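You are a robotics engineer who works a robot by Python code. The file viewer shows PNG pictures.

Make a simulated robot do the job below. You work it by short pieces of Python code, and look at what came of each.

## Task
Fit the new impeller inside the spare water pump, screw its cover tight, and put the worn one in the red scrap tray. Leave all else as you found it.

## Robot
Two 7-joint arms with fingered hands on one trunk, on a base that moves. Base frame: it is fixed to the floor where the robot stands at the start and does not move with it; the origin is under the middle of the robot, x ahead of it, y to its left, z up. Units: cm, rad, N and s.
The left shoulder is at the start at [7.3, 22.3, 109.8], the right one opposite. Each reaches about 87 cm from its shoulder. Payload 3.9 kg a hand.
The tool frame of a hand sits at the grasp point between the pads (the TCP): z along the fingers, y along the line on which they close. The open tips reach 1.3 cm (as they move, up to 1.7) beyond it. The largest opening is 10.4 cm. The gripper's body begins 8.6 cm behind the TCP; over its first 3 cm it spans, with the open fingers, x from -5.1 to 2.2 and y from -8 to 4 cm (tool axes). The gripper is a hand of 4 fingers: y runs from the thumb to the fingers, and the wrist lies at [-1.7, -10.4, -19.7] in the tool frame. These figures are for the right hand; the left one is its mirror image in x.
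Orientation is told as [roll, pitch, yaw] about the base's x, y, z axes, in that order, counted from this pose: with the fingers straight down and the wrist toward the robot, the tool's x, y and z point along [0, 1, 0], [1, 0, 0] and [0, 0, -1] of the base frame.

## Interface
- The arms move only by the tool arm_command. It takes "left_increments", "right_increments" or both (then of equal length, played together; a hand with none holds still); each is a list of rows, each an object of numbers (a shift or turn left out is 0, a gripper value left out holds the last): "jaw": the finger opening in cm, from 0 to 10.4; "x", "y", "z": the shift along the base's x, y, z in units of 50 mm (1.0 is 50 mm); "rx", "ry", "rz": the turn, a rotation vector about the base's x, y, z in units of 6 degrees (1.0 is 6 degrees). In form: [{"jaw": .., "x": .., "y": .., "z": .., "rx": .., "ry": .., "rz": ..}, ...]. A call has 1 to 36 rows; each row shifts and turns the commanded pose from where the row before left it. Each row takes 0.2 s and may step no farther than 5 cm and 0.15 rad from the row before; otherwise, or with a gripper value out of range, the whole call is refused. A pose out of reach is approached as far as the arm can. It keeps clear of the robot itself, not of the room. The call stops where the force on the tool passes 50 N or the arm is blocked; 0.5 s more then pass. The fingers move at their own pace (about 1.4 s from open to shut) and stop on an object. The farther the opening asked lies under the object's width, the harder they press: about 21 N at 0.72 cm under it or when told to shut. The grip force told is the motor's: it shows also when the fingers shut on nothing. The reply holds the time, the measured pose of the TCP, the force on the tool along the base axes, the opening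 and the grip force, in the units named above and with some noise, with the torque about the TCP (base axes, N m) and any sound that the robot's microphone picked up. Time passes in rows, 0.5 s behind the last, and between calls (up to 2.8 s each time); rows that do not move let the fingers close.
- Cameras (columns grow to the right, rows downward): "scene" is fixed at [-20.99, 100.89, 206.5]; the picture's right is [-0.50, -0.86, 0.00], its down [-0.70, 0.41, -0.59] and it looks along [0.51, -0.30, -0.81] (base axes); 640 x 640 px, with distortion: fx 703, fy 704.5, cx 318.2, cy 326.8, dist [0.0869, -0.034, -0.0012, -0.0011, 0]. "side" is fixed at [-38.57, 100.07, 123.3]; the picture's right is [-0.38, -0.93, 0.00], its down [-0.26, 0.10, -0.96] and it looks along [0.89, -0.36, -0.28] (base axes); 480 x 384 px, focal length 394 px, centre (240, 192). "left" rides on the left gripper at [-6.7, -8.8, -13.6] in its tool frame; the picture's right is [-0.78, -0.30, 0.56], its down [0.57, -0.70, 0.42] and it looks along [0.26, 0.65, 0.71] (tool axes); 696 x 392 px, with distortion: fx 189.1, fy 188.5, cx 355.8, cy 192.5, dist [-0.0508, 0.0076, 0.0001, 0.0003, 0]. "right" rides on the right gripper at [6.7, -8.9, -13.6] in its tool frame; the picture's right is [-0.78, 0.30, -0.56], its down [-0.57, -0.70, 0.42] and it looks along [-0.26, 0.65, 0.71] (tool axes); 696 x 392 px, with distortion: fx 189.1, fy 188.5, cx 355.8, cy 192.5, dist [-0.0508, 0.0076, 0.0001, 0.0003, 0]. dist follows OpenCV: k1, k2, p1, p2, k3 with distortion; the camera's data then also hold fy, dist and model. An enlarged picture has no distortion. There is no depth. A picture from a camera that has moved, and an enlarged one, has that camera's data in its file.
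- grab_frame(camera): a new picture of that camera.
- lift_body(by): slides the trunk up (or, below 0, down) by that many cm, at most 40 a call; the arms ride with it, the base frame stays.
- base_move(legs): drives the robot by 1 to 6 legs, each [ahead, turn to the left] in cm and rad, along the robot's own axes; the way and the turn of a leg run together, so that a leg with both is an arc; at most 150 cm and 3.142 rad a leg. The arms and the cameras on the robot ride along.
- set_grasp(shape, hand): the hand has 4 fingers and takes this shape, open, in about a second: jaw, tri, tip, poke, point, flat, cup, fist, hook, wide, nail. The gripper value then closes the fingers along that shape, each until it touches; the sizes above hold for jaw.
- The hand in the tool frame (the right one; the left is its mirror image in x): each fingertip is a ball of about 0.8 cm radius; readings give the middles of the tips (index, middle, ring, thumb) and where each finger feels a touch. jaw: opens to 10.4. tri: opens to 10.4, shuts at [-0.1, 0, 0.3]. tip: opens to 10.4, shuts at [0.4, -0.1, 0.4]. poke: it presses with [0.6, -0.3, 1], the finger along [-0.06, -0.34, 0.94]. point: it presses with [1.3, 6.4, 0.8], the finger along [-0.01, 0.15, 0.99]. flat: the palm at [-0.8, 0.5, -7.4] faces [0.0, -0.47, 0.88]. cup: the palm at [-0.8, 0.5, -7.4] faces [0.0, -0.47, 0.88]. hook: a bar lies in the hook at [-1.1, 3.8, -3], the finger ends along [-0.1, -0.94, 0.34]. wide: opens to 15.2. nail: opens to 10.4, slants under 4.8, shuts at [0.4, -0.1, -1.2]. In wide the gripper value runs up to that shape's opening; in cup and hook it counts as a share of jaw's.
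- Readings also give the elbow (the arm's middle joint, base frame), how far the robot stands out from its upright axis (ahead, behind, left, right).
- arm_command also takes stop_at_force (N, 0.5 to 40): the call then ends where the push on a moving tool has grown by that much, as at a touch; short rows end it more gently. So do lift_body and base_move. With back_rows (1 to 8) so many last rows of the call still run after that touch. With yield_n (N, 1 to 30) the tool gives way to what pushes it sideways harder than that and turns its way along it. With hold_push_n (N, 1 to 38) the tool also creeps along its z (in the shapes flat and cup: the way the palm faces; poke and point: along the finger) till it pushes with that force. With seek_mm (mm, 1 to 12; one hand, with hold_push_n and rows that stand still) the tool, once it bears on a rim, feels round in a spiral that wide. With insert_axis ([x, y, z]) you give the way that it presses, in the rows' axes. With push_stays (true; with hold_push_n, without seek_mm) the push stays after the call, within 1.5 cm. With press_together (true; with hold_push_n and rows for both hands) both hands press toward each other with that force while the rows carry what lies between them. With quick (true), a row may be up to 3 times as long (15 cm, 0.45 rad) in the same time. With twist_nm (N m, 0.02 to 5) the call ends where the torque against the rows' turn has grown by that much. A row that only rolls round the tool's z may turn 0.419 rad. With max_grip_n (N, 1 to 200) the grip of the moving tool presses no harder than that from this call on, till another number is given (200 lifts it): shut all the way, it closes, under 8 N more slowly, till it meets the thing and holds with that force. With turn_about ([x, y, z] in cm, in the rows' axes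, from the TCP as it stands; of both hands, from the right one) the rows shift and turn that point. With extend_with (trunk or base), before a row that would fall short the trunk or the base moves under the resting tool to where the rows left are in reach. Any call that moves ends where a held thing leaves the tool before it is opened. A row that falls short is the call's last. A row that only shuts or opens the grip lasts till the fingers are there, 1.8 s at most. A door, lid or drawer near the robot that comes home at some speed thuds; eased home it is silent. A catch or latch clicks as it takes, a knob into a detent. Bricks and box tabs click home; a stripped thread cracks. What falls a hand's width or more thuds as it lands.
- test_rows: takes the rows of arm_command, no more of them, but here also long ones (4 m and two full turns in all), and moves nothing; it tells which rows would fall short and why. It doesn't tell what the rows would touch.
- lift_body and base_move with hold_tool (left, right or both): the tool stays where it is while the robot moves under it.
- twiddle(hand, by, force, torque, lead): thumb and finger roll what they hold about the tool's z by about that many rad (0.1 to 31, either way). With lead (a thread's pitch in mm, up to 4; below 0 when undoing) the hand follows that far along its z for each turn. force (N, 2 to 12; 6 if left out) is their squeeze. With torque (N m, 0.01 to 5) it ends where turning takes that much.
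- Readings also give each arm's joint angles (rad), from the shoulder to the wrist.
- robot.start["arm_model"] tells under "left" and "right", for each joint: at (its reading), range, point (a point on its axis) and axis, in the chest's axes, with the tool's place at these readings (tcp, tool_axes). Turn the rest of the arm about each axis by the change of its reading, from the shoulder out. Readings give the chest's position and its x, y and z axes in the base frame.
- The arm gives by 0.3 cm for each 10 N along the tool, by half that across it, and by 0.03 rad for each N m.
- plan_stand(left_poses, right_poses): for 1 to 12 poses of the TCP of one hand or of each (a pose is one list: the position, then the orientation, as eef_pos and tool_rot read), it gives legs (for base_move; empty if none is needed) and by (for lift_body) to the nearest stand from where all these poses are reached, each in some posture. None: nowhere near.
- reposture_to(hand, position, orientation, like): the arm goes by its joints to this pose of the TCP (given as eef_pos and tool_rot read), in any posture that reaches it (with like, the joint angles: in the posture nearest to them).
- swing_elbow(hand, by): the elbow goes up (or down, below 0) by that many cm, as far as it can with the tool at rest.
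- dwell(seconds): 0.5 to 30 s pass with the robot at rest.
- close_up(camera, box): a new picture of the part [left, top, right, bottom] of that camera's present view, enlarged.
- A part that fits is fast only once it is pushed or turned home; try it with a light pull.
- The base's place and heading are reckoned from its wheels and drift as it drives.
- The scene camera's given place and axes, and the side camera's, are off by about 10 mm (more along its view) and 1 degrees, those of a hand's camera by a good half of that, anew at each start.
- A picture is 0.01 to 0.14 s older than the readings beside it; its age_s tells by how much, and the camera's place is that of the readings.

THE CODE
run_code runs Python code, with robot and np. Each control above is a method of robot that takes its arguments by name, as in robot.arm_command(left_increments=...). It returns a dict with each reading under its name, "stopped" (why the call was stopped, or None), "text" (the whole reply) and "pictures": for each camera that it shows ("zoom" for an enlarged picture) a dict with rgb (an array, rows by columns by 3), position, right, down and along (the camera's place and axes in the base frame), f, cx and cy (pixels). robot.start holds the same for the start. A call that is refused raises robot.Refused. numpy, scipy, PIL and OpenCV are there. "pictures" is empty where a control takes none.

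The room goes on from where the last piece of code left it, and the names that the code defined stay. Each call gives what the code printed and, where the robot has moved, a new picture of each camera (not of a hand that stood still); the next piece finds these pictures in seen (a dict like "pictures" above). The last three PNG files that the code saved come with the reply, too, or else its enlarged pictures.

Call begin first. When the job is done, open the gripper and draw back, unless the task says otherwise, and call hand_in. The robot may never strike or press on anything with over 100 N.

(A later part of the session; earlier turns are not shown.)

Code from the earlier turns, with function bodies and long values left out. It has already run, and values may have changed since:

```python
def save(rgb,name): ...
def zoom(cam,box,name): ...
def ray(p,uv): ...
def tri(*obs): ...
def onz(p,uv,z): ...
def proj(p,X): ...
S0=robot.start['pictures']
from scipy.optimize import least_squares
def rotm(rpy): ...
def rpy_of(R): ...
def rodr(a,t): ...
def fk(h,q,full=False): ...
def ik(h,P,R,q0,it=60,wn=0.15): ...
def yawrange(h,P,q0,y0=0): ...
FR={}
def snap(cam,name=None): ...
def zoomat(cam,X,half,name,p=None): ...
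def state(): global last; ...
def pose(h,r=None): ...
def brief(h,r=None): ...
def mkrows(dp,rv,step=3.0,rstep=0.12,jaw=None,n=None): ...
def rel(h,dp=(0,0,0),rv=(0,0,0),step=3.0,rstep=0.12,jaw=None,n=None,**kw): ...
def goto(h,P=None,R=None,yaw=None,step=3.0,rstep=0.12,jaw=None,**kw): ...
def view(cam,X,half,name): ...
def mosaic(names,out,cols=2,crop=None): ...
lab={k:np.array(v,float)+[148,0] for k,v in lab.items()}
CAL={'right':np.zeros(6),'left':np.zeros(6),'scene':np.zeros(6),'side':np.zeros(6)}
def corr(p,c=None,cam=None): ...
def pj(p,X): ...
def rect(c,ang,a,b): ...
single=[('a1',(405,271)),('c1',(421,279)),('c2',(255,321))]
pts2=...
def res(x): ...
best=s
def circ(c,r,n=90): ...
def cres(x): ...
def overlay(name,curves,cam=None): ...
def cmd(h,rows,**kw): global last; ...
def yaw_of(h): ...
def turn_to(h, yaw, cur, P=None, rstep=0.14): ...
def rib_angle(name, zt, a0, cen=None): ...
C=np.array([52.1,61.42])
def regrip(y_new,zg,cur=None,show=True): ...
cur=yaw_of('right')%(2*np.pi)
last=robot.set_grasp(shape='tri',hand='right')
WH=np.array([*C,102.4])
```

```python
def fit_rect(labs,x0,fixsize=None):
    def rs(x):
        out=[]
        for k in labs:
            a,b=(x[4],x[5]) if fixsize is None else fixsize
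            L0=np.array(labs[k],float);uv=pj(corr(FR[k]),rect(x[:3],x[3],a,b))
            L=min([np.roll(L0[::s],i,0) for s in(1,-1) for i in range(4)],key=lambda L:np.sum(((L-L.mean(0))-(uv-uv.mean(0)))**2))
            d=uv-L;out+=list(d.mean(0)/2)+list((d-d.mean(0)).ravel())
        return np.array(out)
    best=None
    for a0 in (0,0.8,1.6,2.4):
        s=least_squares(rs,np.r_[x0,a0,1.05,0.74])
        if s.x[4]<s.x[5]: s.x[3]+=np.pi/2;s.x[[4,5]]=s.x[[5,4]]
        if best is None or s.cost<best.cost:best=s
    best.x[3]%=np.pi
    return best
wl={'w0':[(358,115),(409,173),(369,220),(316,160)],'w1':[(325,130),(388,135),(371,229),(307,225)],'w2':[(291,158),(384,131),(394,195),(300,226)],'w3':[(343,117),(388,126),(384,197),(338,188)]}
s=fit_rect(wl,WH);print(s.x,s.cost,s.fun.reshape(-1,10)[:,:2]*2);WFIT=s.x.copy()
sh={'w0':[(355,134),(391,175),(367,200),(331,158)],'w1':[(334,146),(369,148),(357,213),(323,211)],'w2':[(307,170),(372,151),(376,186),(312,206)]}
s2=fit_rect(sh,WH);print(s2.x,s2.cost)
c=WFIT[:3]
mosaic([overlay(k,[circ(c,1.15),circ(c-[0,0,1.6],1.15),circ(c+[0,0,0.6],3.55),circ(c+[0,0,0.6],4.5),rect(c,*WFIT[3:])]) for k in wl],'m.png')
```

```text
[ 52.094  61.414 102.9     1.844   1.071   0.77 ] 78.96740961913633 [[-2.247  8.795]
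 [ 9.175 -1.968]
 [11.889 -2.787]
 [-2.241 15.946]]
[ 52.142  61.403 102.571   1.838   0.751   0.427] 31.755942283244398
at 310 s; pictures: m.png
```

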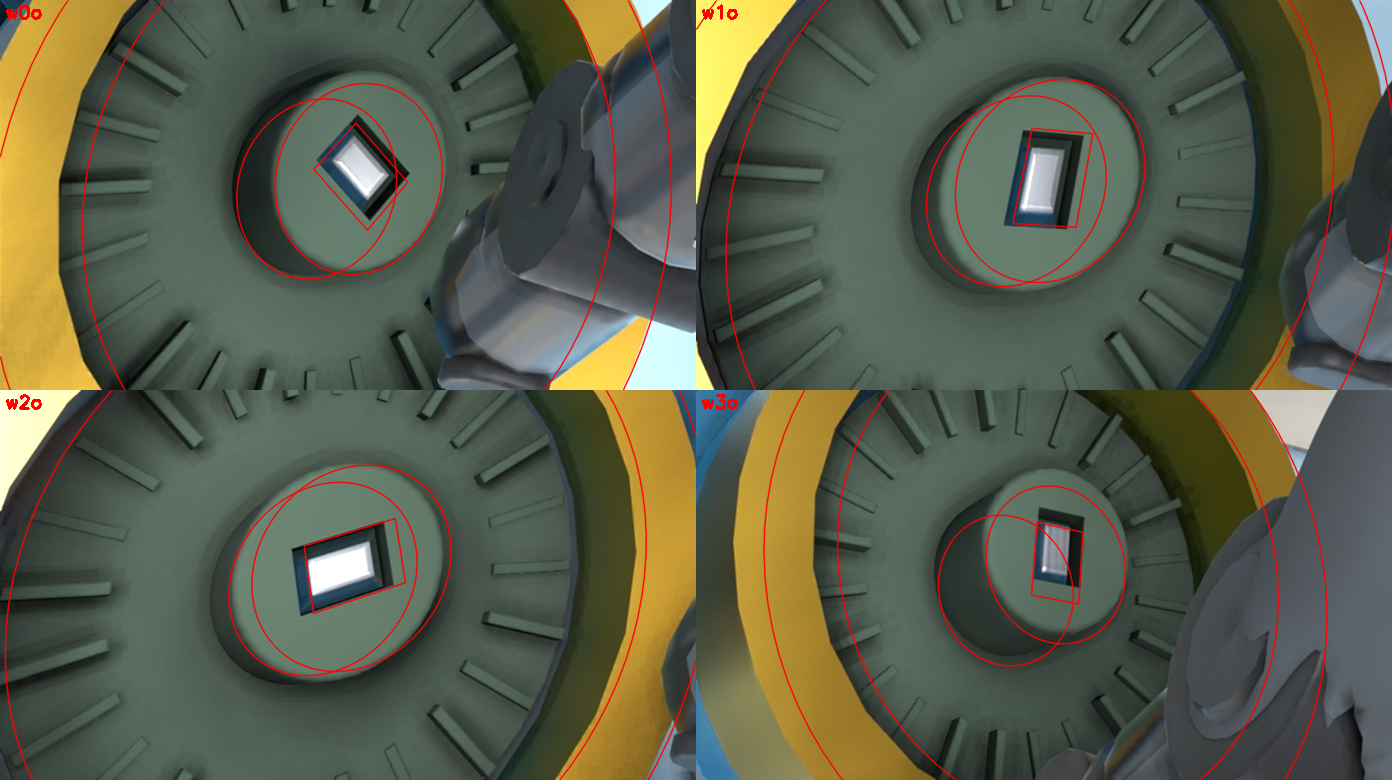

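```python
def rr(k,L0,c,cen,ang,a,b,wm=4.0):
    L0=np.array(L0,float);p=corr(FR[k],c);uv=pj(p,rect(cen,ang,a,b))
    L=min([np.roll(L0[::s],i,0) for s in(1,-1) for i in range(4)],key=lambda L:np.sum(((L-L.mean(0))-(uv-uv.mean(0)))**2))
    d=uv-L;sc=p['f']/((cen-p['position'])@p['along'])
    return list(d.mean(0)/sc/0.07)+list((d-d.mean(0)).ravel()/1.2)
def res2(x):
    out=[];c=x[:6]
    for k in lab: out+=rr(k,lab[k],c,x[6:9],x[9],x[10],x[11])
    for k in wl: out+=rr(k,wl[k],c,x[12:15],x[15],x[10],x[11])
    for k,uv in single: out+=list((pj(corr(FR[k],c),x[6:9])[0]-uv)/2)
    for j,n in enumerate(pts2):
        for k,uv in pts2[n]: out+=list((pj(corr(FR[k],c),x[16+3*j:19+3*j])[0]-uv)/3)
    out+=list(c[:3]/0.6)+list(c[3:]/0.012)
    return np.array(out)
s=least_squares(res2,np.r_[best.x[:12],WFIT[:4],best.x[12:]]);print(s.cost,s.x);print(s.fun[:140].reshape(14,10)[:,:2]*0.07)
B2=s
for k in ['w0','w1','w2','w3']:
    p=FR[k];Rc=np.array([p['right'],p['down'],p['along']]).T
    print(k,p['tR'].T@(p['position']-p['tp']),(p['tR'].T@Rc)[:,2])
# tray
a1=corr(S0['left'],cam='left')
p=snap('right');
def und(p,cam):
    q=corr(p,cam=cam);return q
q=und(p,'right')
for uv in [(297,85),(337,110),(322,141),(279,113)]: print(onz(q,uv,91.8))
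```

```text
37.804021445490214 [  0.315   0.395   0.239   0.003  -0.005   0.007  53.227  44.784  90.11
   2.732   1.048   0.744  52.108  61.4   103.18    1.849  46.362  50.991
  89.188  62.631  55.677  88.536  41.656  67.272  88.735  57.674  71.803
  89.162]
[[-0.008 -0.029]
 [-0.03  -0.032]
 [-0.107  0.022]
 [-0.042 -0.031]
 [ 0.006 -0.05 ]
 [-0.083 -0.034]
 [-0.044  0.055]
 [ 0.101 -0.079]
 [ 0.016 -0.022]
 [-0.081  0.011]
 [-0.007  0.087]
 [ 0.075 -0.044]
 [ 0.06  -0.063]
 [ 0.053  0.144]]
w0 [  6.649  -8.795 -13.67 ] [-0.264  0.65   0.713]
w1 [  6.693  -8.918 -13.609] [-0.264  0.649  0.713]
w2 [  6.761  -8.956 -13.658] [-0.266  0.649  0.713]
w3 [  6.744  -8.795 -13.585] [-0.265  0.651  0.711]
[34.008 97.293 91.8  ]
[45.073 99.294 91.8  ]
[46.005 85.686 91.8  ]
[35.819 85.204 91.8  ]
at 310 s; pictures: none, as the robot has not moved
```

```python
s=least_squares(lambda x:np.r_[res2(x),(x[14]-102.9)/0.03],B2.x);B2=s;print(s.x[:16]);CAL['right']=s.x[:6].copy()
p,R=pose('right')
for y in (0.6,1.2,1.8,2.3):
    rows=mkrows([40.2-p[0],91.5-p[1],0],[0,0,y-1.5],n=3)+mkrows([0,0,92-p[2]],[0,0,0],n=3)
    r=robot.test_rows(right_increments=rows);print(y,r['text'][:600])
print(robot.plan_stand(right_poses=[[40.2,91.5,92,0,0,1.5],[52.1,61.4,103,0,0,1.5]])['text'])
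```

```text
[  0.163   0.51    0.428   0.003  -0.005   0.007  53.227  44.785  89.838
   2.732   1.049   0.744  52.109  61.399 102.901   1.849]
0.6 right hand would fall short: row 3, 4, 5, 6 (row 3: the arm would meet the robot's body; short by 2.4 cm and 0.07 rad; the last pose is in reach with the trunk moved by -25.0 cm; with extend_with the robot looks for a place from which the rows are in reach)
right fingertips at the last pose, as now bent (base frame): [[41.7, 93.6, 91.6], [42.8, 91.9, 91.6], [41.3, 88.6, 97.4], [38.0, 90.0, 91.7]]
1.2 right hand would fall short: row 5, 6 (row 5: the arm would meet the robot's body; short by 2.5 cm and 0.0 rad; the last pose is in reach with the trunk moved by -15.0 cm; with extend_with the robot looks for a place from which the rows are in reach)
right fingertips at the last pose, as now bent (base frame): [[40.2, 94.1, 91.6], [42.1, 93.3, 91.6], [42.7, 89.7, 97.4], [39.2, 89.1, 91.7]]
1.8 right hand would fall short: row 5, 6 (row 5: the arm would meet the robot's body; short by 4.6 cm and 0.0 rad; the last pose is in reach with the trunk moved by -20.0 cm; with extend_with the robot looks for a place from which the rows are in reach)
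right fingertips at the last pose, as now bent (base frame): [[38.7, 93.7, 91.6], [40.7, 94.1, 91.6], [43.3, 91.5, 97.4], [40.8, 89.0, 91.7]]
2.3 right hand would fall short: row 3, 4, 5, 6 (row 3: the arm would meet the robot's body; short by 2.1 cm and 0.052 rad; the last pose is in reach with the trunk moved by -30.0 cm; with extend_with the robot looks for a place from which the rows are in reach)
right fingertips at the last pose, as now bent (base frame): [[37.8, 92.7, 91.6], [39.4, 94.0, 91.6], [42.9, 92.9, 97.4], [41.9, 89.5, 91.7]]
legs: [[0.0, -1.571], [-15.0, 0.0], [0.0, 1.571]]
by: -10.0
at 310 s; pictures: scene, side
```

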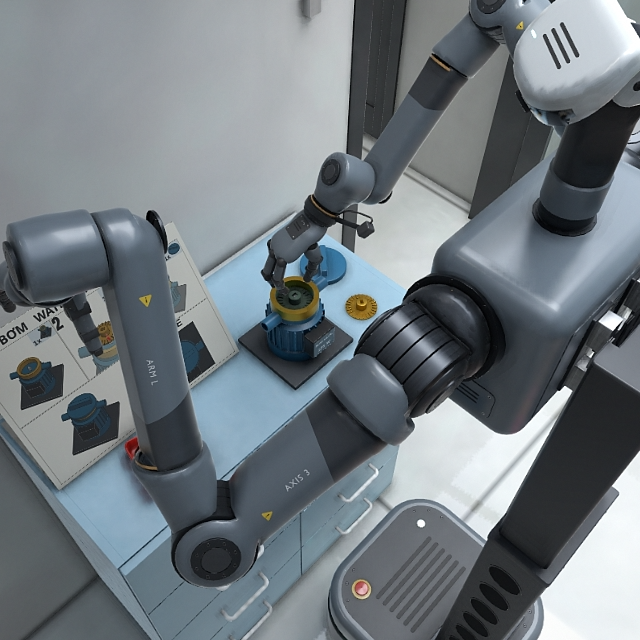

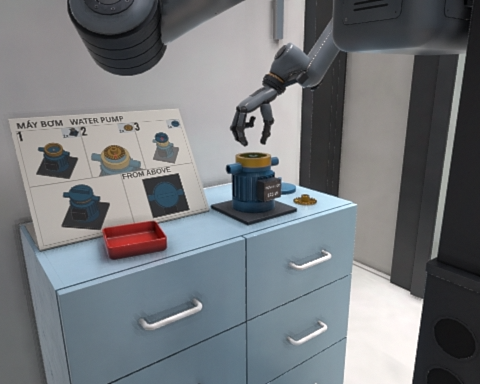

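```python
WH=np.array([52.11,61.40,102.9])
rel('right',[0,0,4]);goto('right',[64,42,110],yaw=1.6);brief('right')
last=robot.set_grasp(shape='tri',hand='left')
p,R=pose('left')
rows=mkrows(np.array([40,88,120])-p,[0,0,-0.5],n=8)+mkrows([12.1,-26.6,-10],[0,0,-0.5],n=8)+mkrows([0,0,-7],[0,0,0],n=2)+mkrows([0,0,7],[0,0,0],n=2)+mkrows([-12,30,0],[0,0,0.5],n=8)+mkrows([0,0,-18.5],[0,0,0],n=4)
print(robot.test_rows(left_increments=rows)['text'])
goto('left',[40,88,120],yaw=-0.22);brief('left')
goto('left',[*WH[:2],110],yaw=-0.72,jaw=2.8);brief('left');print(last['left_elbow'],last['left_joint angles'])
goto('left',[*WH[:2],105.5],yaw=-0.72,step=1.5);state();brief('left');print(last['left_fingertips'])
z=view('left',WH,35,'g0')
z=view('side',[51.7,61.5,107],30,'g1')
```

```text
right p [64.15, 42.02, 110.12] rot [0.003, -0.003, 1.599] F [0.2, 0.4, -0.7] T [0.03, -0.03, 0.03] w 3.5 g 0.1 stop: None
every row is in reach
left fingertips at the last pose, as now bent (base frame): [[45.5, 89.1, 91.2], [46.1, 91.3, 91.1], [39.9, 94.6, 96.4], [34.2, 92.8, 91.4]]
left p [39.83, 88.23, 120.05] rot [0.002, -0.002, -0.22] F [0.5, 0.2, -0.4] T [0.0, 0.03, 0.0] w 10.39 g 0.1 stop: None
left p [52.3, 61.17, 109.86] rot [0.004, 0.0, -0.719] F [-0.7, -0.3, 0.7] T [0.0, 0.01, -0.04] w 2.66 g 0.0 stop: None
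[16.03, 85.33, 119.95] [0.332, 0.525, -0.71, 2.11, 0.644, -1.281, 0.016]
left p [52.07, 61.54, 105.53] rot [-0.004, 0.001, -0.717] F [-0.3, -0.2, 0.4] T [-0.01, -0.04, 0.02] w 2.66 g 0.0 stop: None
[[-0.89, 2.26, 0.43], [1.12, 2.23, 0.44], [3.01, -0.75, -5.35], [0.01, -2.23, 0.27]]
at 321 s; pictures: scene, right, left, side, g0.png, g1.png
```

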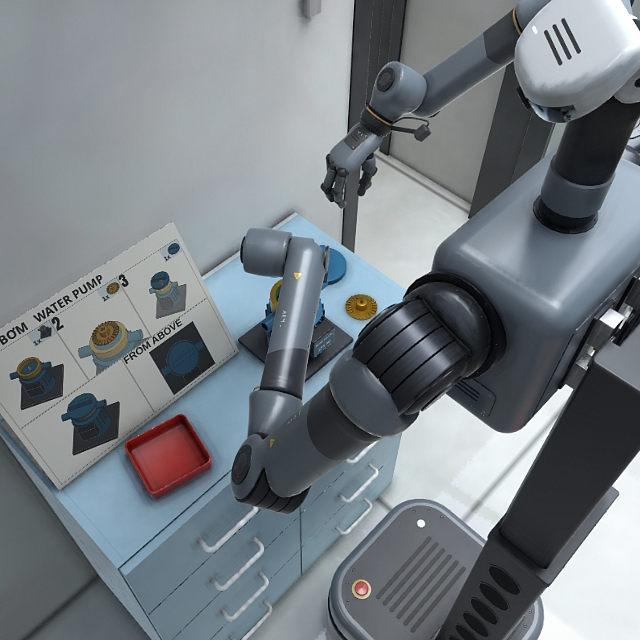

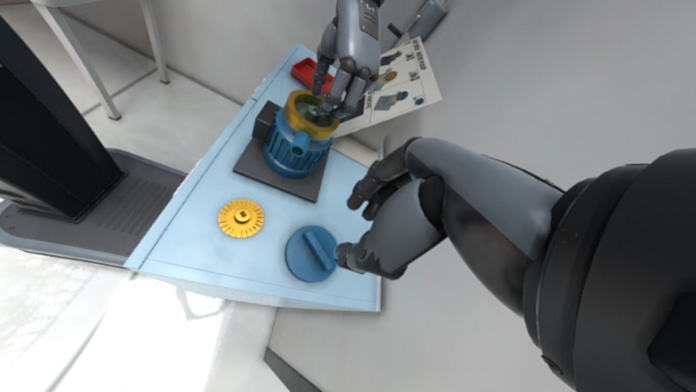

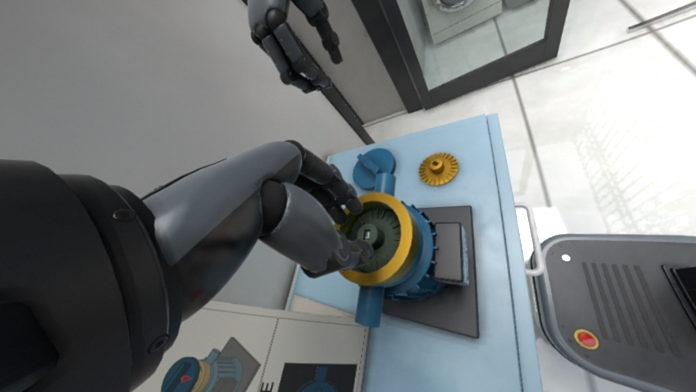

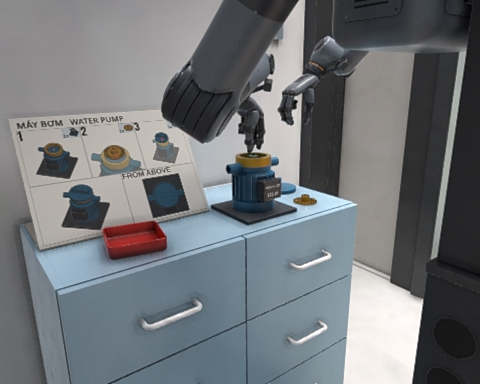

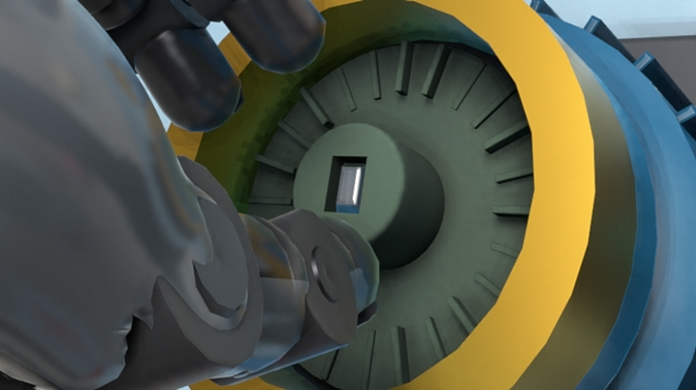

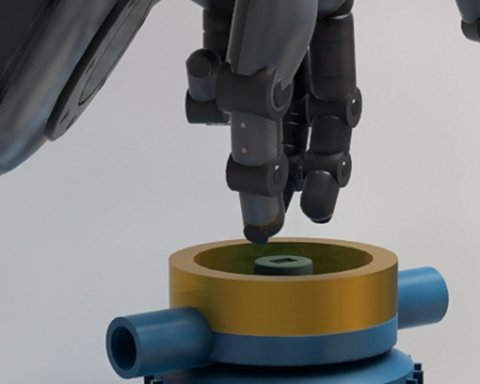

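```python
Rl=rotm([0,0,-0.72]);T=WH-Rl@np.array([0.08,0.15,0])
goto('left',[*T[:2],104.8],yaw=-0.72);state();brief('left')
goto('left',[*T[:2],102.7],yaw=-0.72,step=0.1,stop_at_force=2.5);brief('left');print(last.get('left_touch'))
z=view('left',WH,35,'g0')
z=view('side',[51.7,61.5,107],30,'g1')
```

```text
left p [52.03, 61.44, 104.81] rot [-0.005, 0.0, -0.728] F [-0.1, 0.9, -0.1] T [0.02, 0.0, -0.03] w 2.66 g 0.0 stop: None
  >> ["stopped in row 18 (left hand): the force on the tool changed by as much as was asked; the commanded pose now lies on the row's line, as far along as the tool got"]
left p [51.81, 61.37, 103.46] rot [0.003, -0.001, -0.721] F [-0.4, 0.4, 1.5] T [-0.02, -0.04, 0.01] w 2.71 g 0.0 stop: stopped in row 18 (left hand): the force on the tool changed by as much as was asked; the commanded pose now lies on the row's line, as far along as the tool got
[None, [1.07, 3.73, 0.26], None, None]
at 326 s; pictures: scene, left, side, g0.png, g1.png
```

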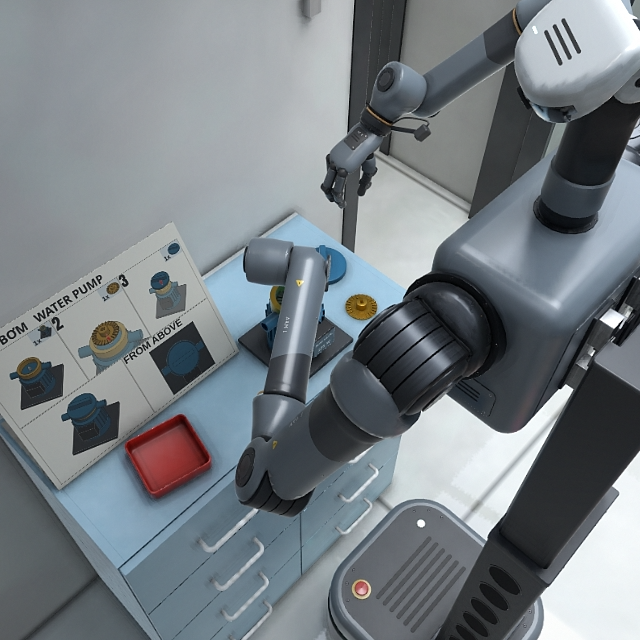

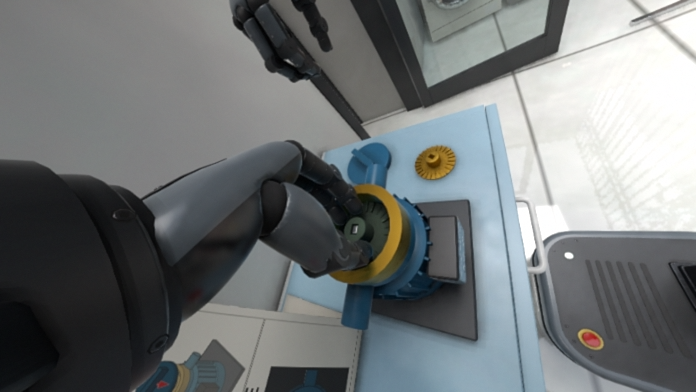

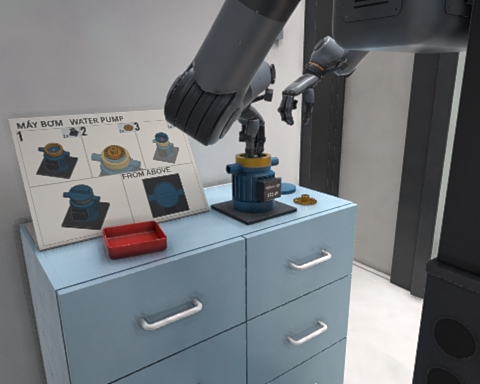

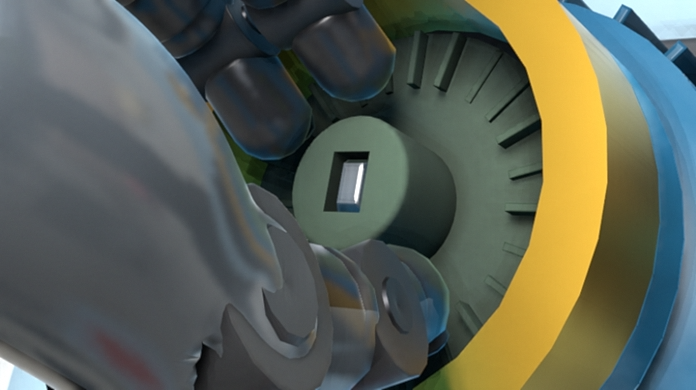

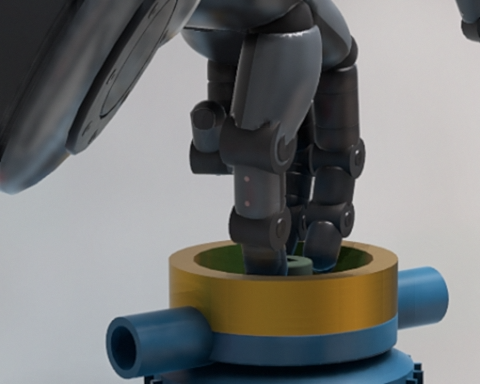

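```python
rel('left',Rl@np.array([0,-0.08,0])+[0,0,0.1],jaw=2.15,n=1,max_grip_n=6);state();brief('left');print(last['left_fingertips'],last.get('left_touch'))
rel('left',[0,0,-0.8],step=0.05,stop_at_force=2.5);brief('left');print(last['left_fingertips'],last.get('left_touch'))
z=view('left',WH,35,'g0')
```

```text
left p [51.86, 61.42, 103.56] rot [0.003, 0.001, -0.721] F [0.2, -0.6, 0.3] T [0.03, 0.04, -0.04] w 2.28 g 2.7 stop: None
[[-0.78, 1.86, 0.42], [1.11, 1.84, 0.24], [2.99, -0.73, -5.8], [0.02, -1.67, 0.15]] [[-0.65, 1.27, 0.45], [0.89, 1.13, 0.57], None, [-0.28, -1.12, 0.59]]
  >> ["stopped in row 9 (left hand): the force on the tool changed by as much as was asked; the commanded pose now lies on the row's line, as far along as the tool got"]
left p [51.88, 61.44, 103.33] rot [0.003, 0.001, -0.721] F [-0.4, 0.2, 1.5] T [-0.01, -0.05, -0.02] w 2.13 g 1.0 stop: stopped in row 9 (left hand): the force on the tool changed by as much as was asked; the commanded pose now lies on the row's line, as far along as the tool got
[[-0.78, 1.86, 0.42], [1.11, 1.84, 0.24], [2.95, -0.58, -5.64], [-0.04, -1.86, 0.3]] [[-0.6, 1.19, 0.39], [1.16, 3.72, 0.09], None, [-0.28, -1.12, 0.28]]
at 329 s; pictures: scene, left, side, g0.png
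```

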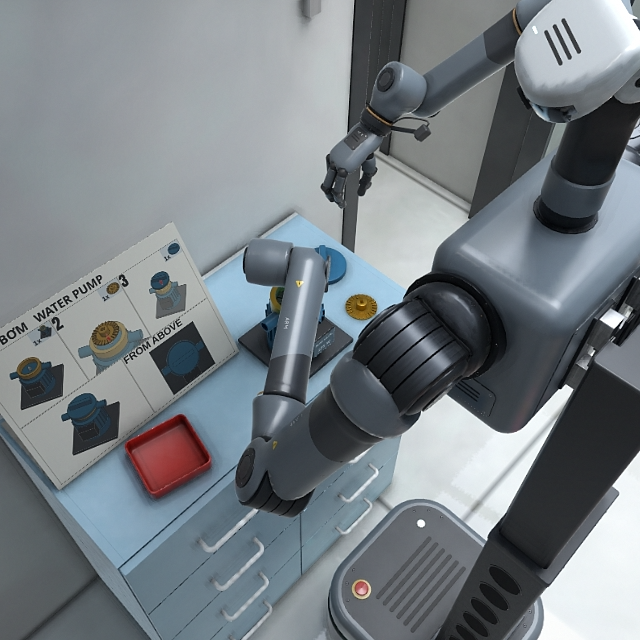

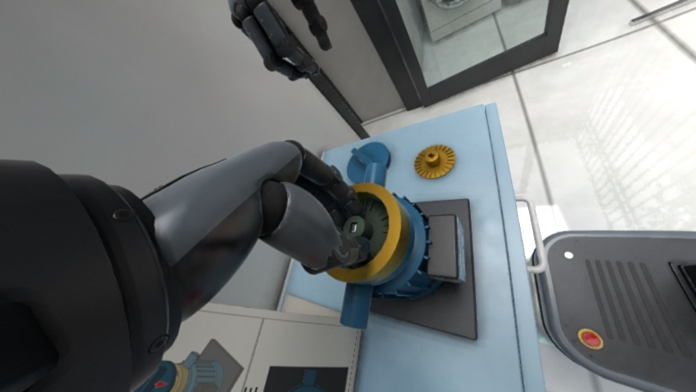

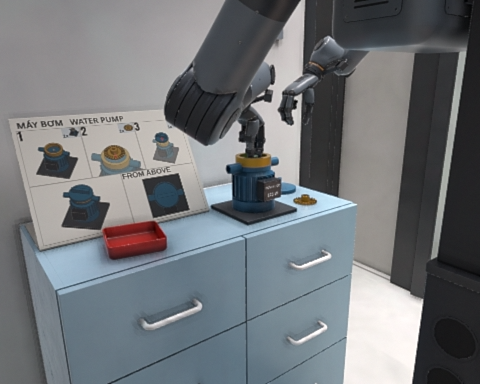

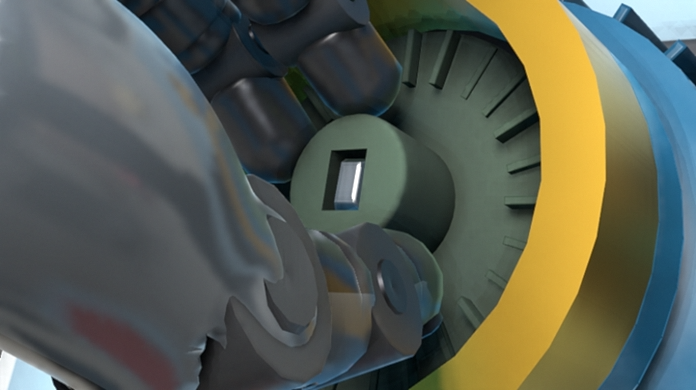

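```python
rel('left',[0,0,0.3],jaw=2.6,n=1);rel('left',[0,0,4],step=1.0);brief('left')
last=robot.set_grasp(shape='tip',hand='left')
rel('left',jaw=2.8,n=1);state();print(last['left_fingertips'],last['left_width'])
ft=np.array(last['left_fingertips']);mid=(ft[0]+ft[3])/2;print(mid)
T=WH-Rl@np.array([mid[0],mid[1]+0.05,0])
goto('left',[*T[:2],105.0],yaw=-0.72);state();goto('left',[*T[:2],104.8],yaw=-0.72);brief('left')
z=view('left',WH,35,'g0')
z=view('side',[51.7,61.5,107],30,'g1')
```

```text
left p [51.78, 61.49, 107.68] rot [0.005, 0.001, -0.721] F [0.1, -0.1, -0.6] T [0.02, 0.02, 0.0] w 2.62 g 0.0 stop: None
[[-0.92, 2.18, 0.44], [1.06, -0.44, -4.52], [2.91, -0.76, -5.47], [-0.1, -2.33, 0.38]] 2.87
[-0.51  -0.075  0.41 ]
left p [52.34, 61.84, 104.86] rot [-0.007, 0.004, -0.711] F [0.1, -0.8, -0.1] T [-0.01, 0.0, -0.03] w 2.87 g 0.1 stop: None
at 336 s; pictures: scene, left, side, g0.png, g1.png
```

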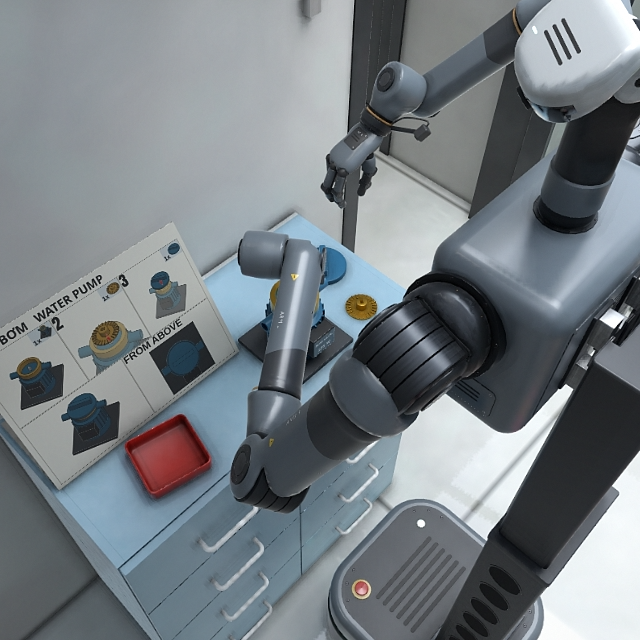

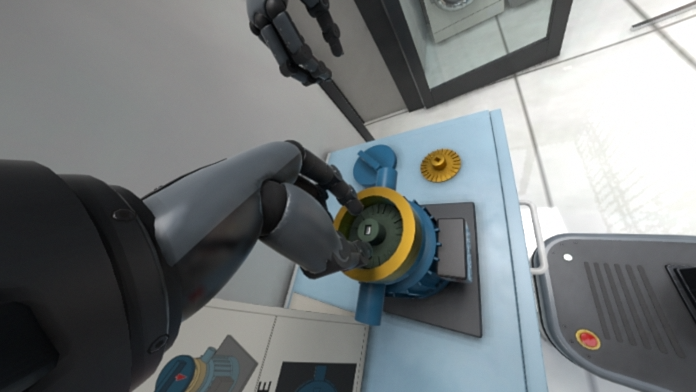

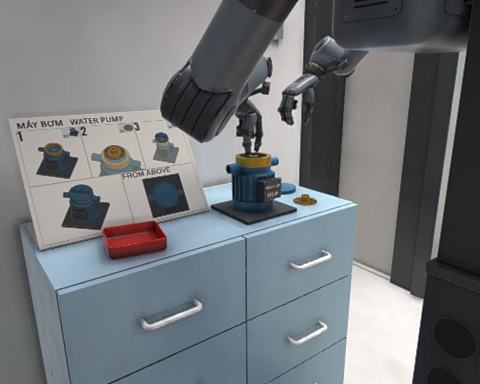

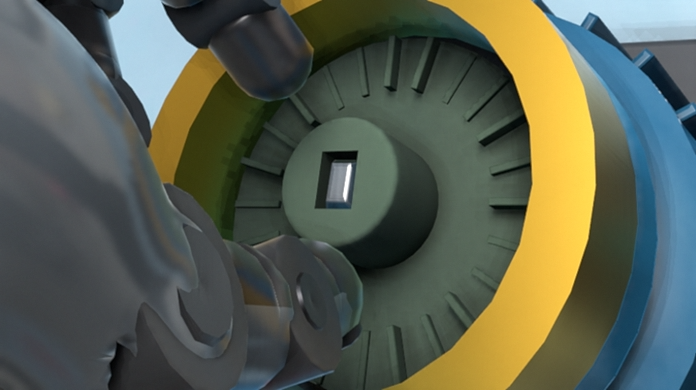

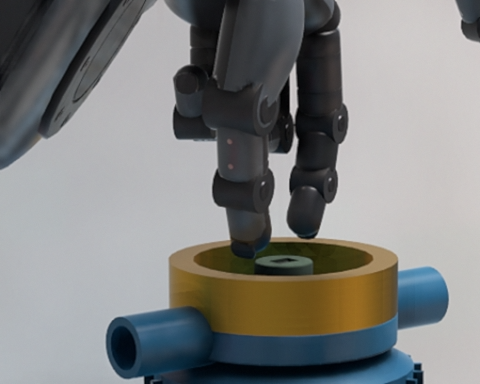

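```python
rel('left',Rl@np.array([0,0.05,0]))
rel('left',[0,0,-2.2],step=0.1,stop_at_force=2.5);brief('left');print(last['left_fingertips'],last.get('left_touch'))
z=view('left',WH,35,'g0')
```

```text
>> ["stopped in row 22 (left hand): the force on the tool changed by as much as was asked; the commanded pose now lies on the row's line, as far along as the tool got"]
left p [52.5, 61.84, 102.91] rot [-0.004, 0.003, -0.716] F [-0.5, 0.4, 1.3] T [-0.01, -0.01, 0.02] w 2.88 g 0.0 stop: stopped in row 22 (left hand): the force on the tool changed by as much as was asked; the commanded pose now lies on the row's line, as far along as the tool got
[[-0.92, 2.18, 0.44], [1.06, -0.44, -4.52], [2.91, -0.76, -5.47], [-0.1, -2.33, 0.38]] [None, None, None, [-0.36, -2.62, 1.34]]
at 342 s; pictures: scene, left, side, g0.png
```

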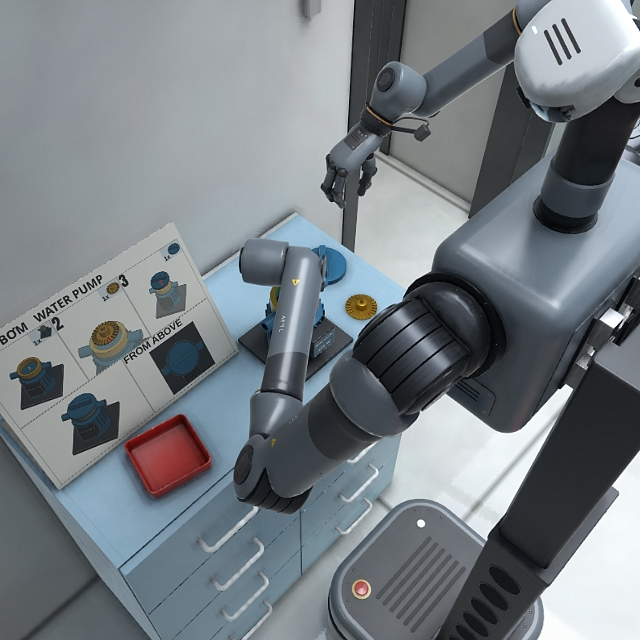

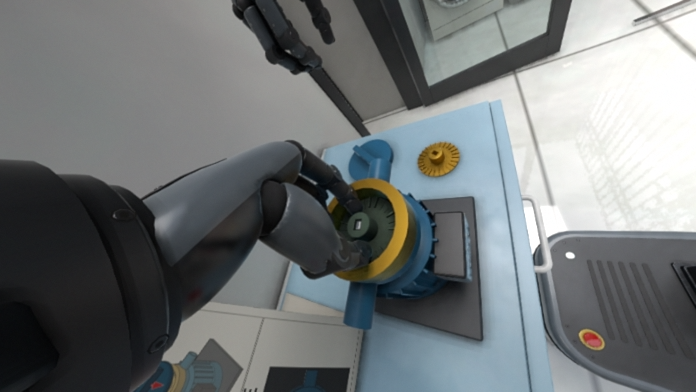

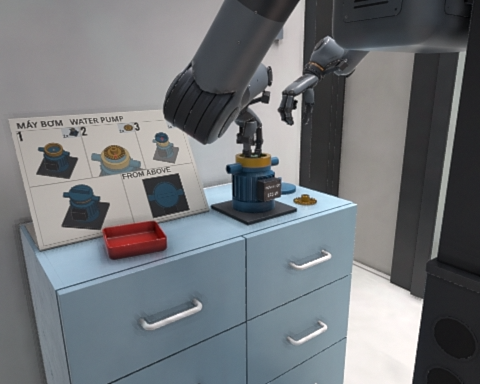

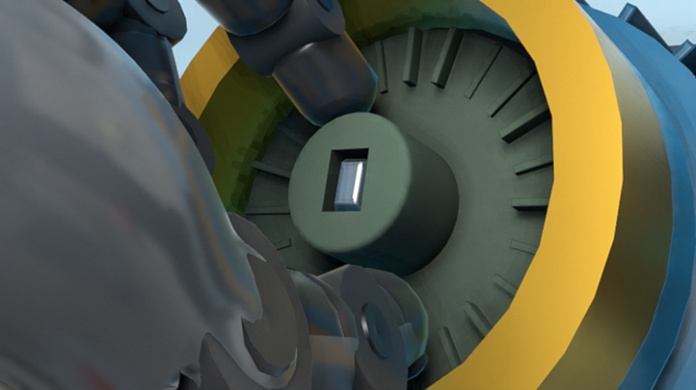

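```python
rel('left',[0,0,0.08])
rel('left',jaw=0,n=1,max_grip_n=10);state();brief('left');print(last['left_fingertips'],last.get('left_touch'))
WPOSE=pose('left')
view('left',WH,35,'g2')
rel('left',[0,0,1.0],step=0.1,stop_at_force=6);brief('left')
z=view('left',WH+[0,0,1],35,'g0')
z=view('side',[51.7,61.5,107],30,'g1')
```

```text
left p [52.36, 61.86, 103.02] rot [-0.004, 0.002, -0.716] F [-0.6, 0.4, 0.2] T [-0.02, -0.04, -0.02] w 2.05 g 9.8 stop: None
[[-0.79, 1.65, 0.4], [1.11, -0.34, -5.55], [2.96, -0.66, -6.29], [0.12, -1.68, 0.23]] [[-0.66, 1.22, 0.43], None, None, [-0.1, -1.11, 0.24]]
left p [52.48, 61.84, 104.07] rot [-0.002, 0.002, -0.716] F [-0.9, -1.4, -1.3] T [0.0, 0.0, -0.02] w 2.08 g 9.8 stop: None
at 347 s; pictures: scene, left, side, g2.png, g0.png, g1.png
```

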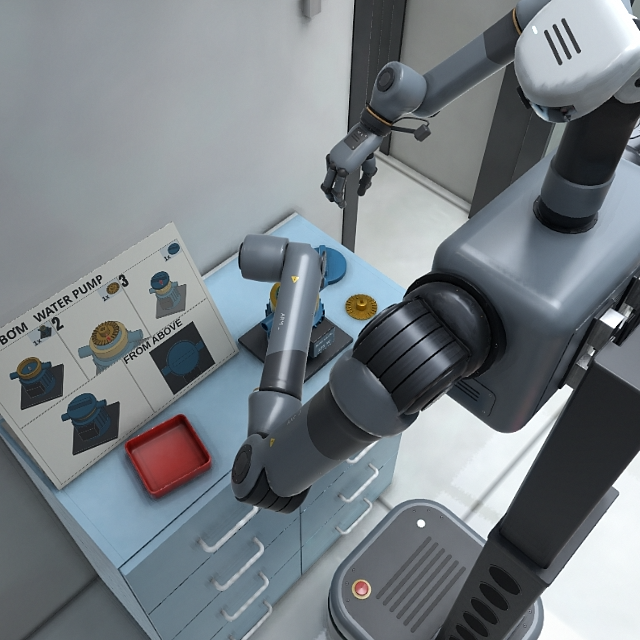

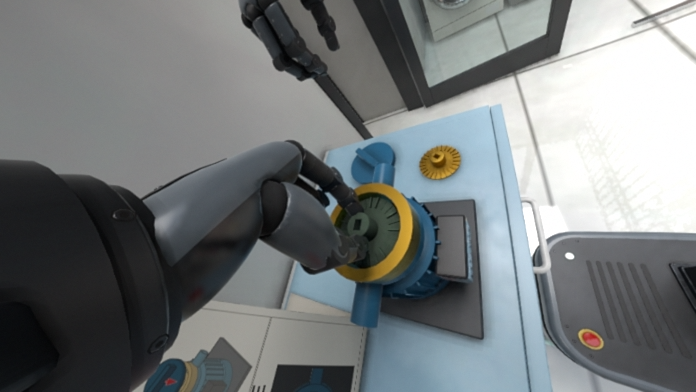

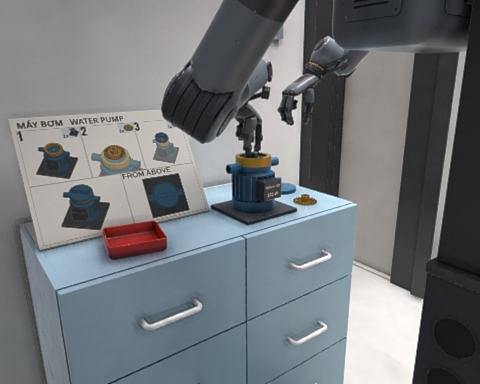

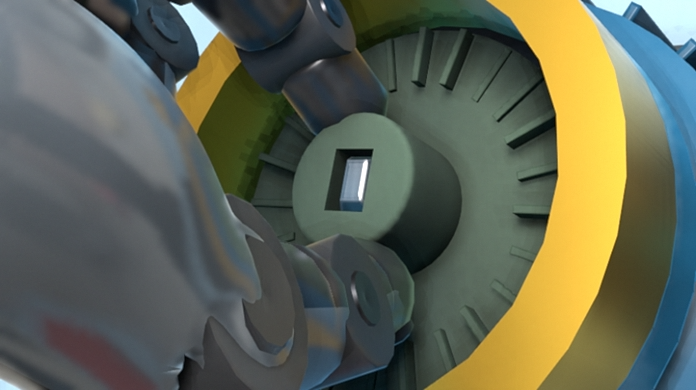

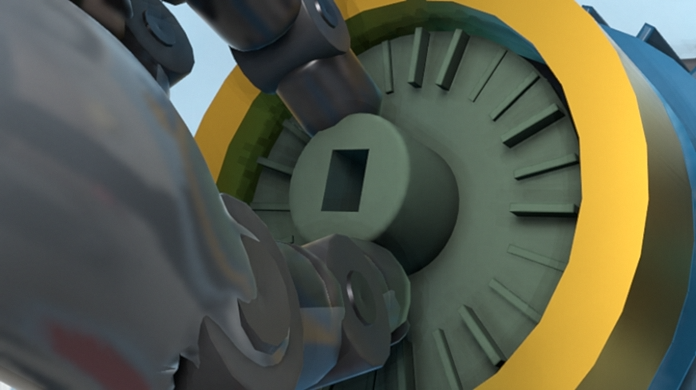

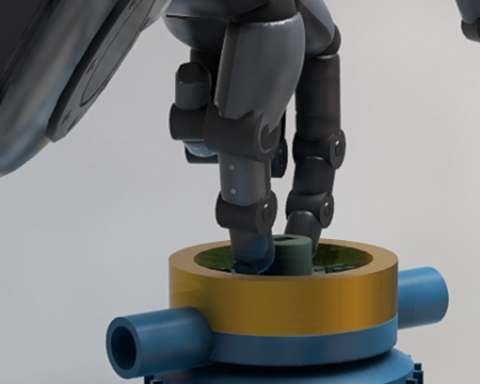

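```python
rel('left',[0,0,2.0],step=0.2,stop_at_force=6);brief('left')
if not last['stopped']:
    rel('left',[0,0,3],step=0.7);brief('left')
    view('side',[51.7,61.5,109],30,'g1')
    goto('left',[42,75,109],yaw=-0.4,step=1.5,rstep=0.06);brief('left')
    goto('left',[40.2,91.7,105],yaw=-0.2,step=1.5,rstep=0.06);brief('left')
    goto('left',[40.2,91.7,98],yaw=-0.2,step=1.5,rstep=0.06);brief('left')
    z=view('left',[40.2,91.7,92],80,'g0')
```

```text
left p [52.42, 62.04, 106.07] rot [-0.004, 0.002, -0.716] F [0.0, 0.9, -2.4] T [0.01, -0.02, 0.01] w 2.09 g 10.0 stop: None
left p [52.56, 61.71, 108.93] rot [-0.002, 0.002, -0.716] F [-0.4, -0.2, -1.7] T [0.03, 0.01, -0.05] w 2.04 g 10.3 stop: None
left p [41.84, 75.08, 109.17] rot [-0.006, -0.003, -0.397] F [-0.2, -0.2, -1.7] T [0.01, -0.03, 0.02] w 2.04 g 9.4 stop: None
left p [40.34, 91.78, 105.11] rot [0.0, -0.003, -0.2] F [0.6, 0.6, -1.6] T [0.02, 0.0, 0.0] w 2.04 g 9.9 stop: None
left p [39.96, 91.66, 97.81] rot [0.006, 0.006, -0.201] F [0.3, -1.4, -0.5] T [0.03, -0.02, 0.02] w 2.05 g 9.7 stop: None
at 358 s; pictures: scene, left, side, g1.png, g0.png
```

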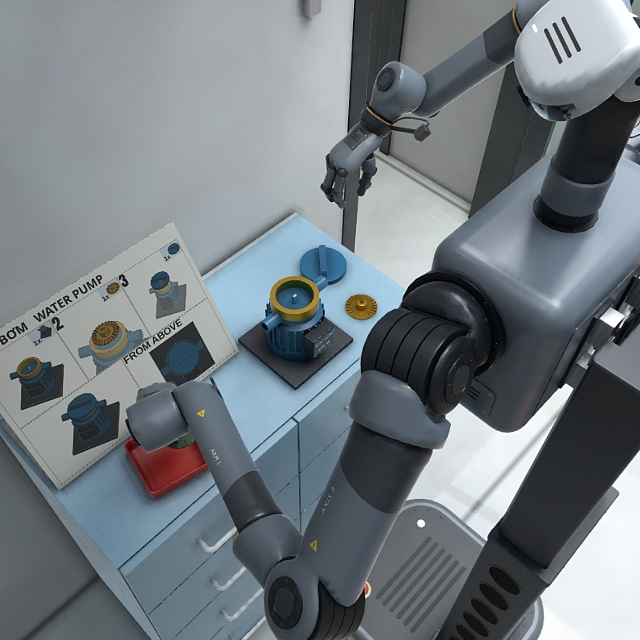

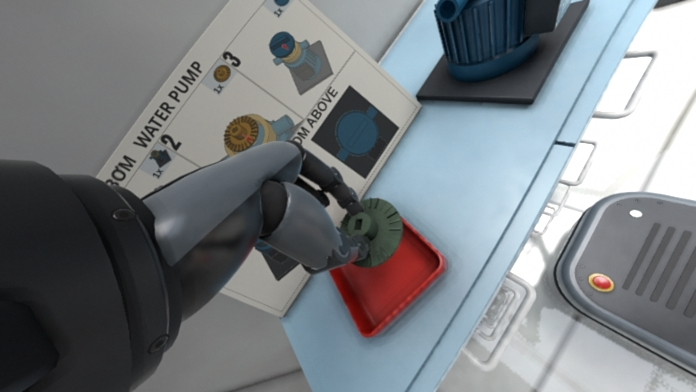

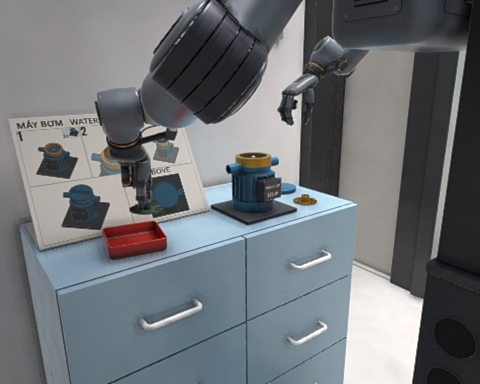

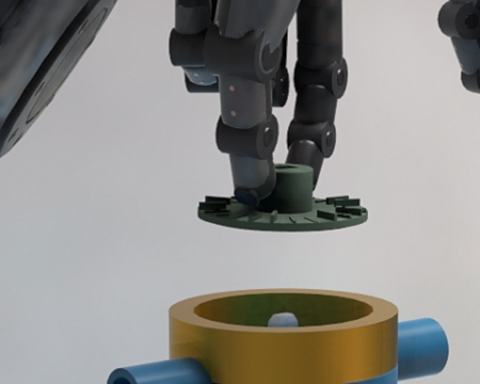

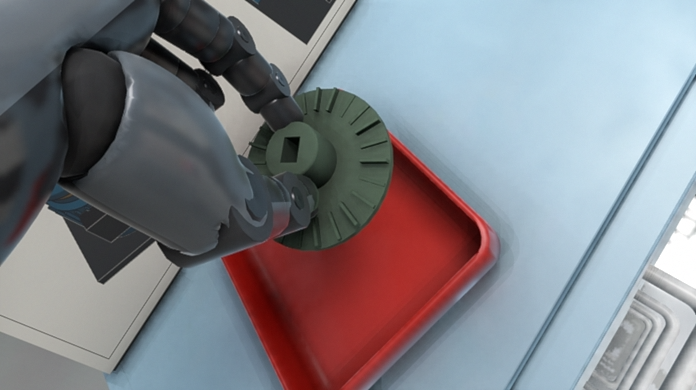

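```python
q=corr(snap('left'),cam='left')
A=onz(q,(445,262),91.3);B=onz(q,(367,337),91.3);print(A,B,onz(q,(421,105),88.1),onz(q,(281,317),88.1))
tc=(A+B)/2+np.array([0.963,0.268,0])*5.3;print(tc)
goto('left',[tc[0]-0.2,tc[1]+0.3,94.5],yaw=-0.2,step=1.0);brief('left')
rel('left',[0,0,-3.0],step=0.3,stop_at_force=2.5);brief('left')
if not last['stopped']: rel('left',[0,0,-2.2],step=0.1,stop_at_force=2.5);brief('left')
print(last.get('left_touch'))
z=view('left',[40.2,91.7,90],80,'g0')
```

```text
[34.505 87.967 91.3  ] [33.827 98.892 91.3  ] [56.042 72.438 88.1  ] [ 44.385 113.882  88.1  ]
[39.27 94.85 91.3 ]
left p [39.17, 95.2, 94.57] rot [0.002, 0.0, -0.199] F [0.0, -0.4, -2.2] T [0.0, -0.01, -0.01] w 2.0 g 9.4 stop: None
left p [39.24, 95.2, 91.55] rot [0.002, 0.0, -0.199] F [0.3, -0.2, -3.5] T [0.04, -0.01, 0.0] w 2.0 g 10.1 stop: None
  >> ["stopped in row 13 (left hand): the force on the tool changed by as much as was asked; the commanded pose now lies on the row's line, as far along as the tool got"]
left p [39.19, 95.15, 90.51] rot [0.002, 0.0, -0.199] F [0.1, -0.1, -1.3] T [-0.03, -0.01, -0.02] w 1.94 g 9.8 stop: stopped in row 13 (left hand): the force on the tool changed by as much as was asked; the commanded pose now lies on the row's line, as far along as the tool got
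[[-0.71, 1.24, 0.44], None, None, [-0.14, -1.08, 0.33]]
at 365 s; pictures: scene, left, side, g0.png
```

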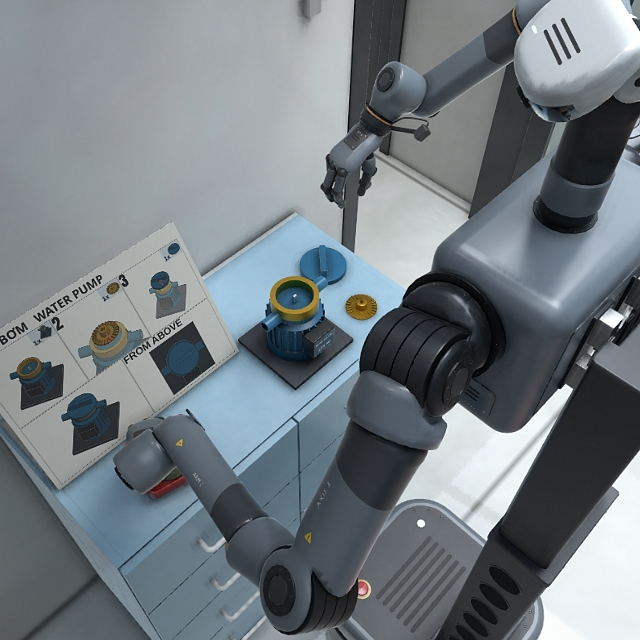

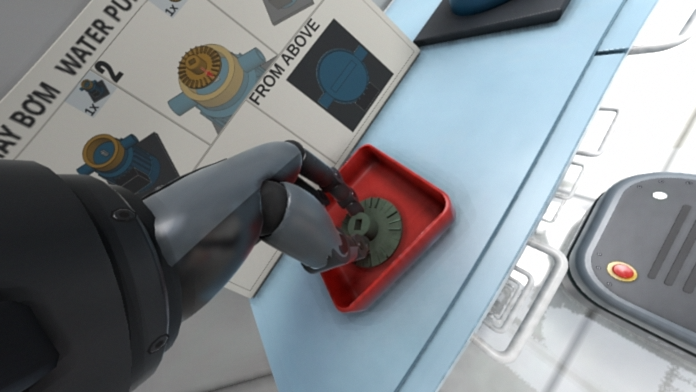

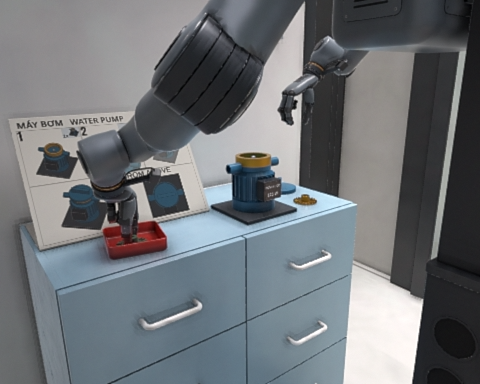

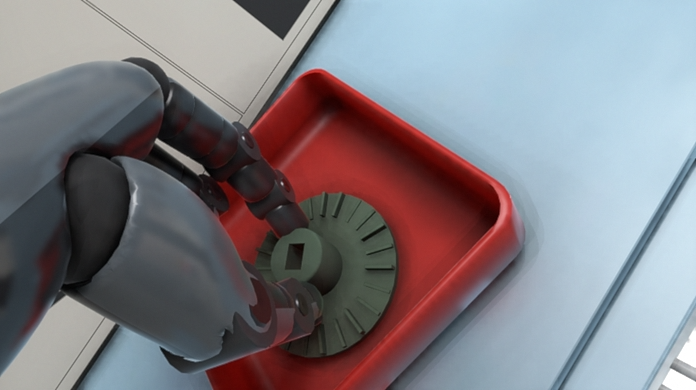

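```python
rel('left',[0,0,-0.05]);rel('left',jaw=3.4,n=1);rel('left',[0,0,6],step=1.0);brief('left')
view('left',[39.2,94.8,90],70,'g0')
goto('left',[37,98,112],yaw=0.0);goto('left',[33,104,132],yaw=0.28);brief('left')
last=robot.set_grasp(shape='tip',hand='right')
SH=np.array([52.11,61.40,102.55])
for i,(P,y) in enumerate([([55,67,108],1.5),([55,63.5,108],0.9),([*C,107],0.9),([49,66,108],2.6)]):
    goto('right',P,yaw=y);state();brief('right')
    view('right',SH,22,'s%d'%i)
mosaic(['s%d'%i for i in range(4)],'m.png',cols=2)
save(FR['g0']['rgb'],'g0.png')
```

```text
>> ['stopped in row 2 (left hand): the held thing left the tool; the commanded pose is now the measured one']
left p [39.37, 95.26, 90.86] rot [0.002, 0.0, -0.199] F [-0.2, 0.1, 0.4] T [0.06, -0.02, 0.0] w 3.27 g 0.0 stop: stopped in row 2 (left hand): the held thing left the tool; the commanded pose is now the measured one
left p [32.92, 104.07, 132.03] rot [-0.001, -0.001, 0.281] F [-0.2, 0.2, 0.6] T [-0.04, 0.01, -0.02] w 3.27 g 0.0 stop: None
right p [54.97, 67.09, 107.86] rot [0.001, -0.002, 1.502] F [0.3, 0.2, -1.1] T [-0.01, 0.01, 0.0] w 9.88 g 0.1 stop: None
right p [55.06, 63.32, 108.17] rot [-0.004, 0.006, 0.898] F [-0.2, -0.4, -0.6] T [0.01, 0.0, 0.01] w 9.88 g 0.1 stop: None
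right p [52.32, 61.5, 106.9] rot [0.005, -0.004, 0.898] F [0.4, 0.0, 0.3] T [0.0, -0.04, 0.02] w 9.88 g 0.1 stop: None
right p [48.93, 66.11, 107.88] rot [-0.003, -0.002, 2.601] F [-0.4, -0.2, -0.2] T [0.0, -0.02, -0.02] w 9.88 g 0.1 stop: None
at 383 s; pictures: scene, right, left, side, s3.png, m.png, g0.png
```

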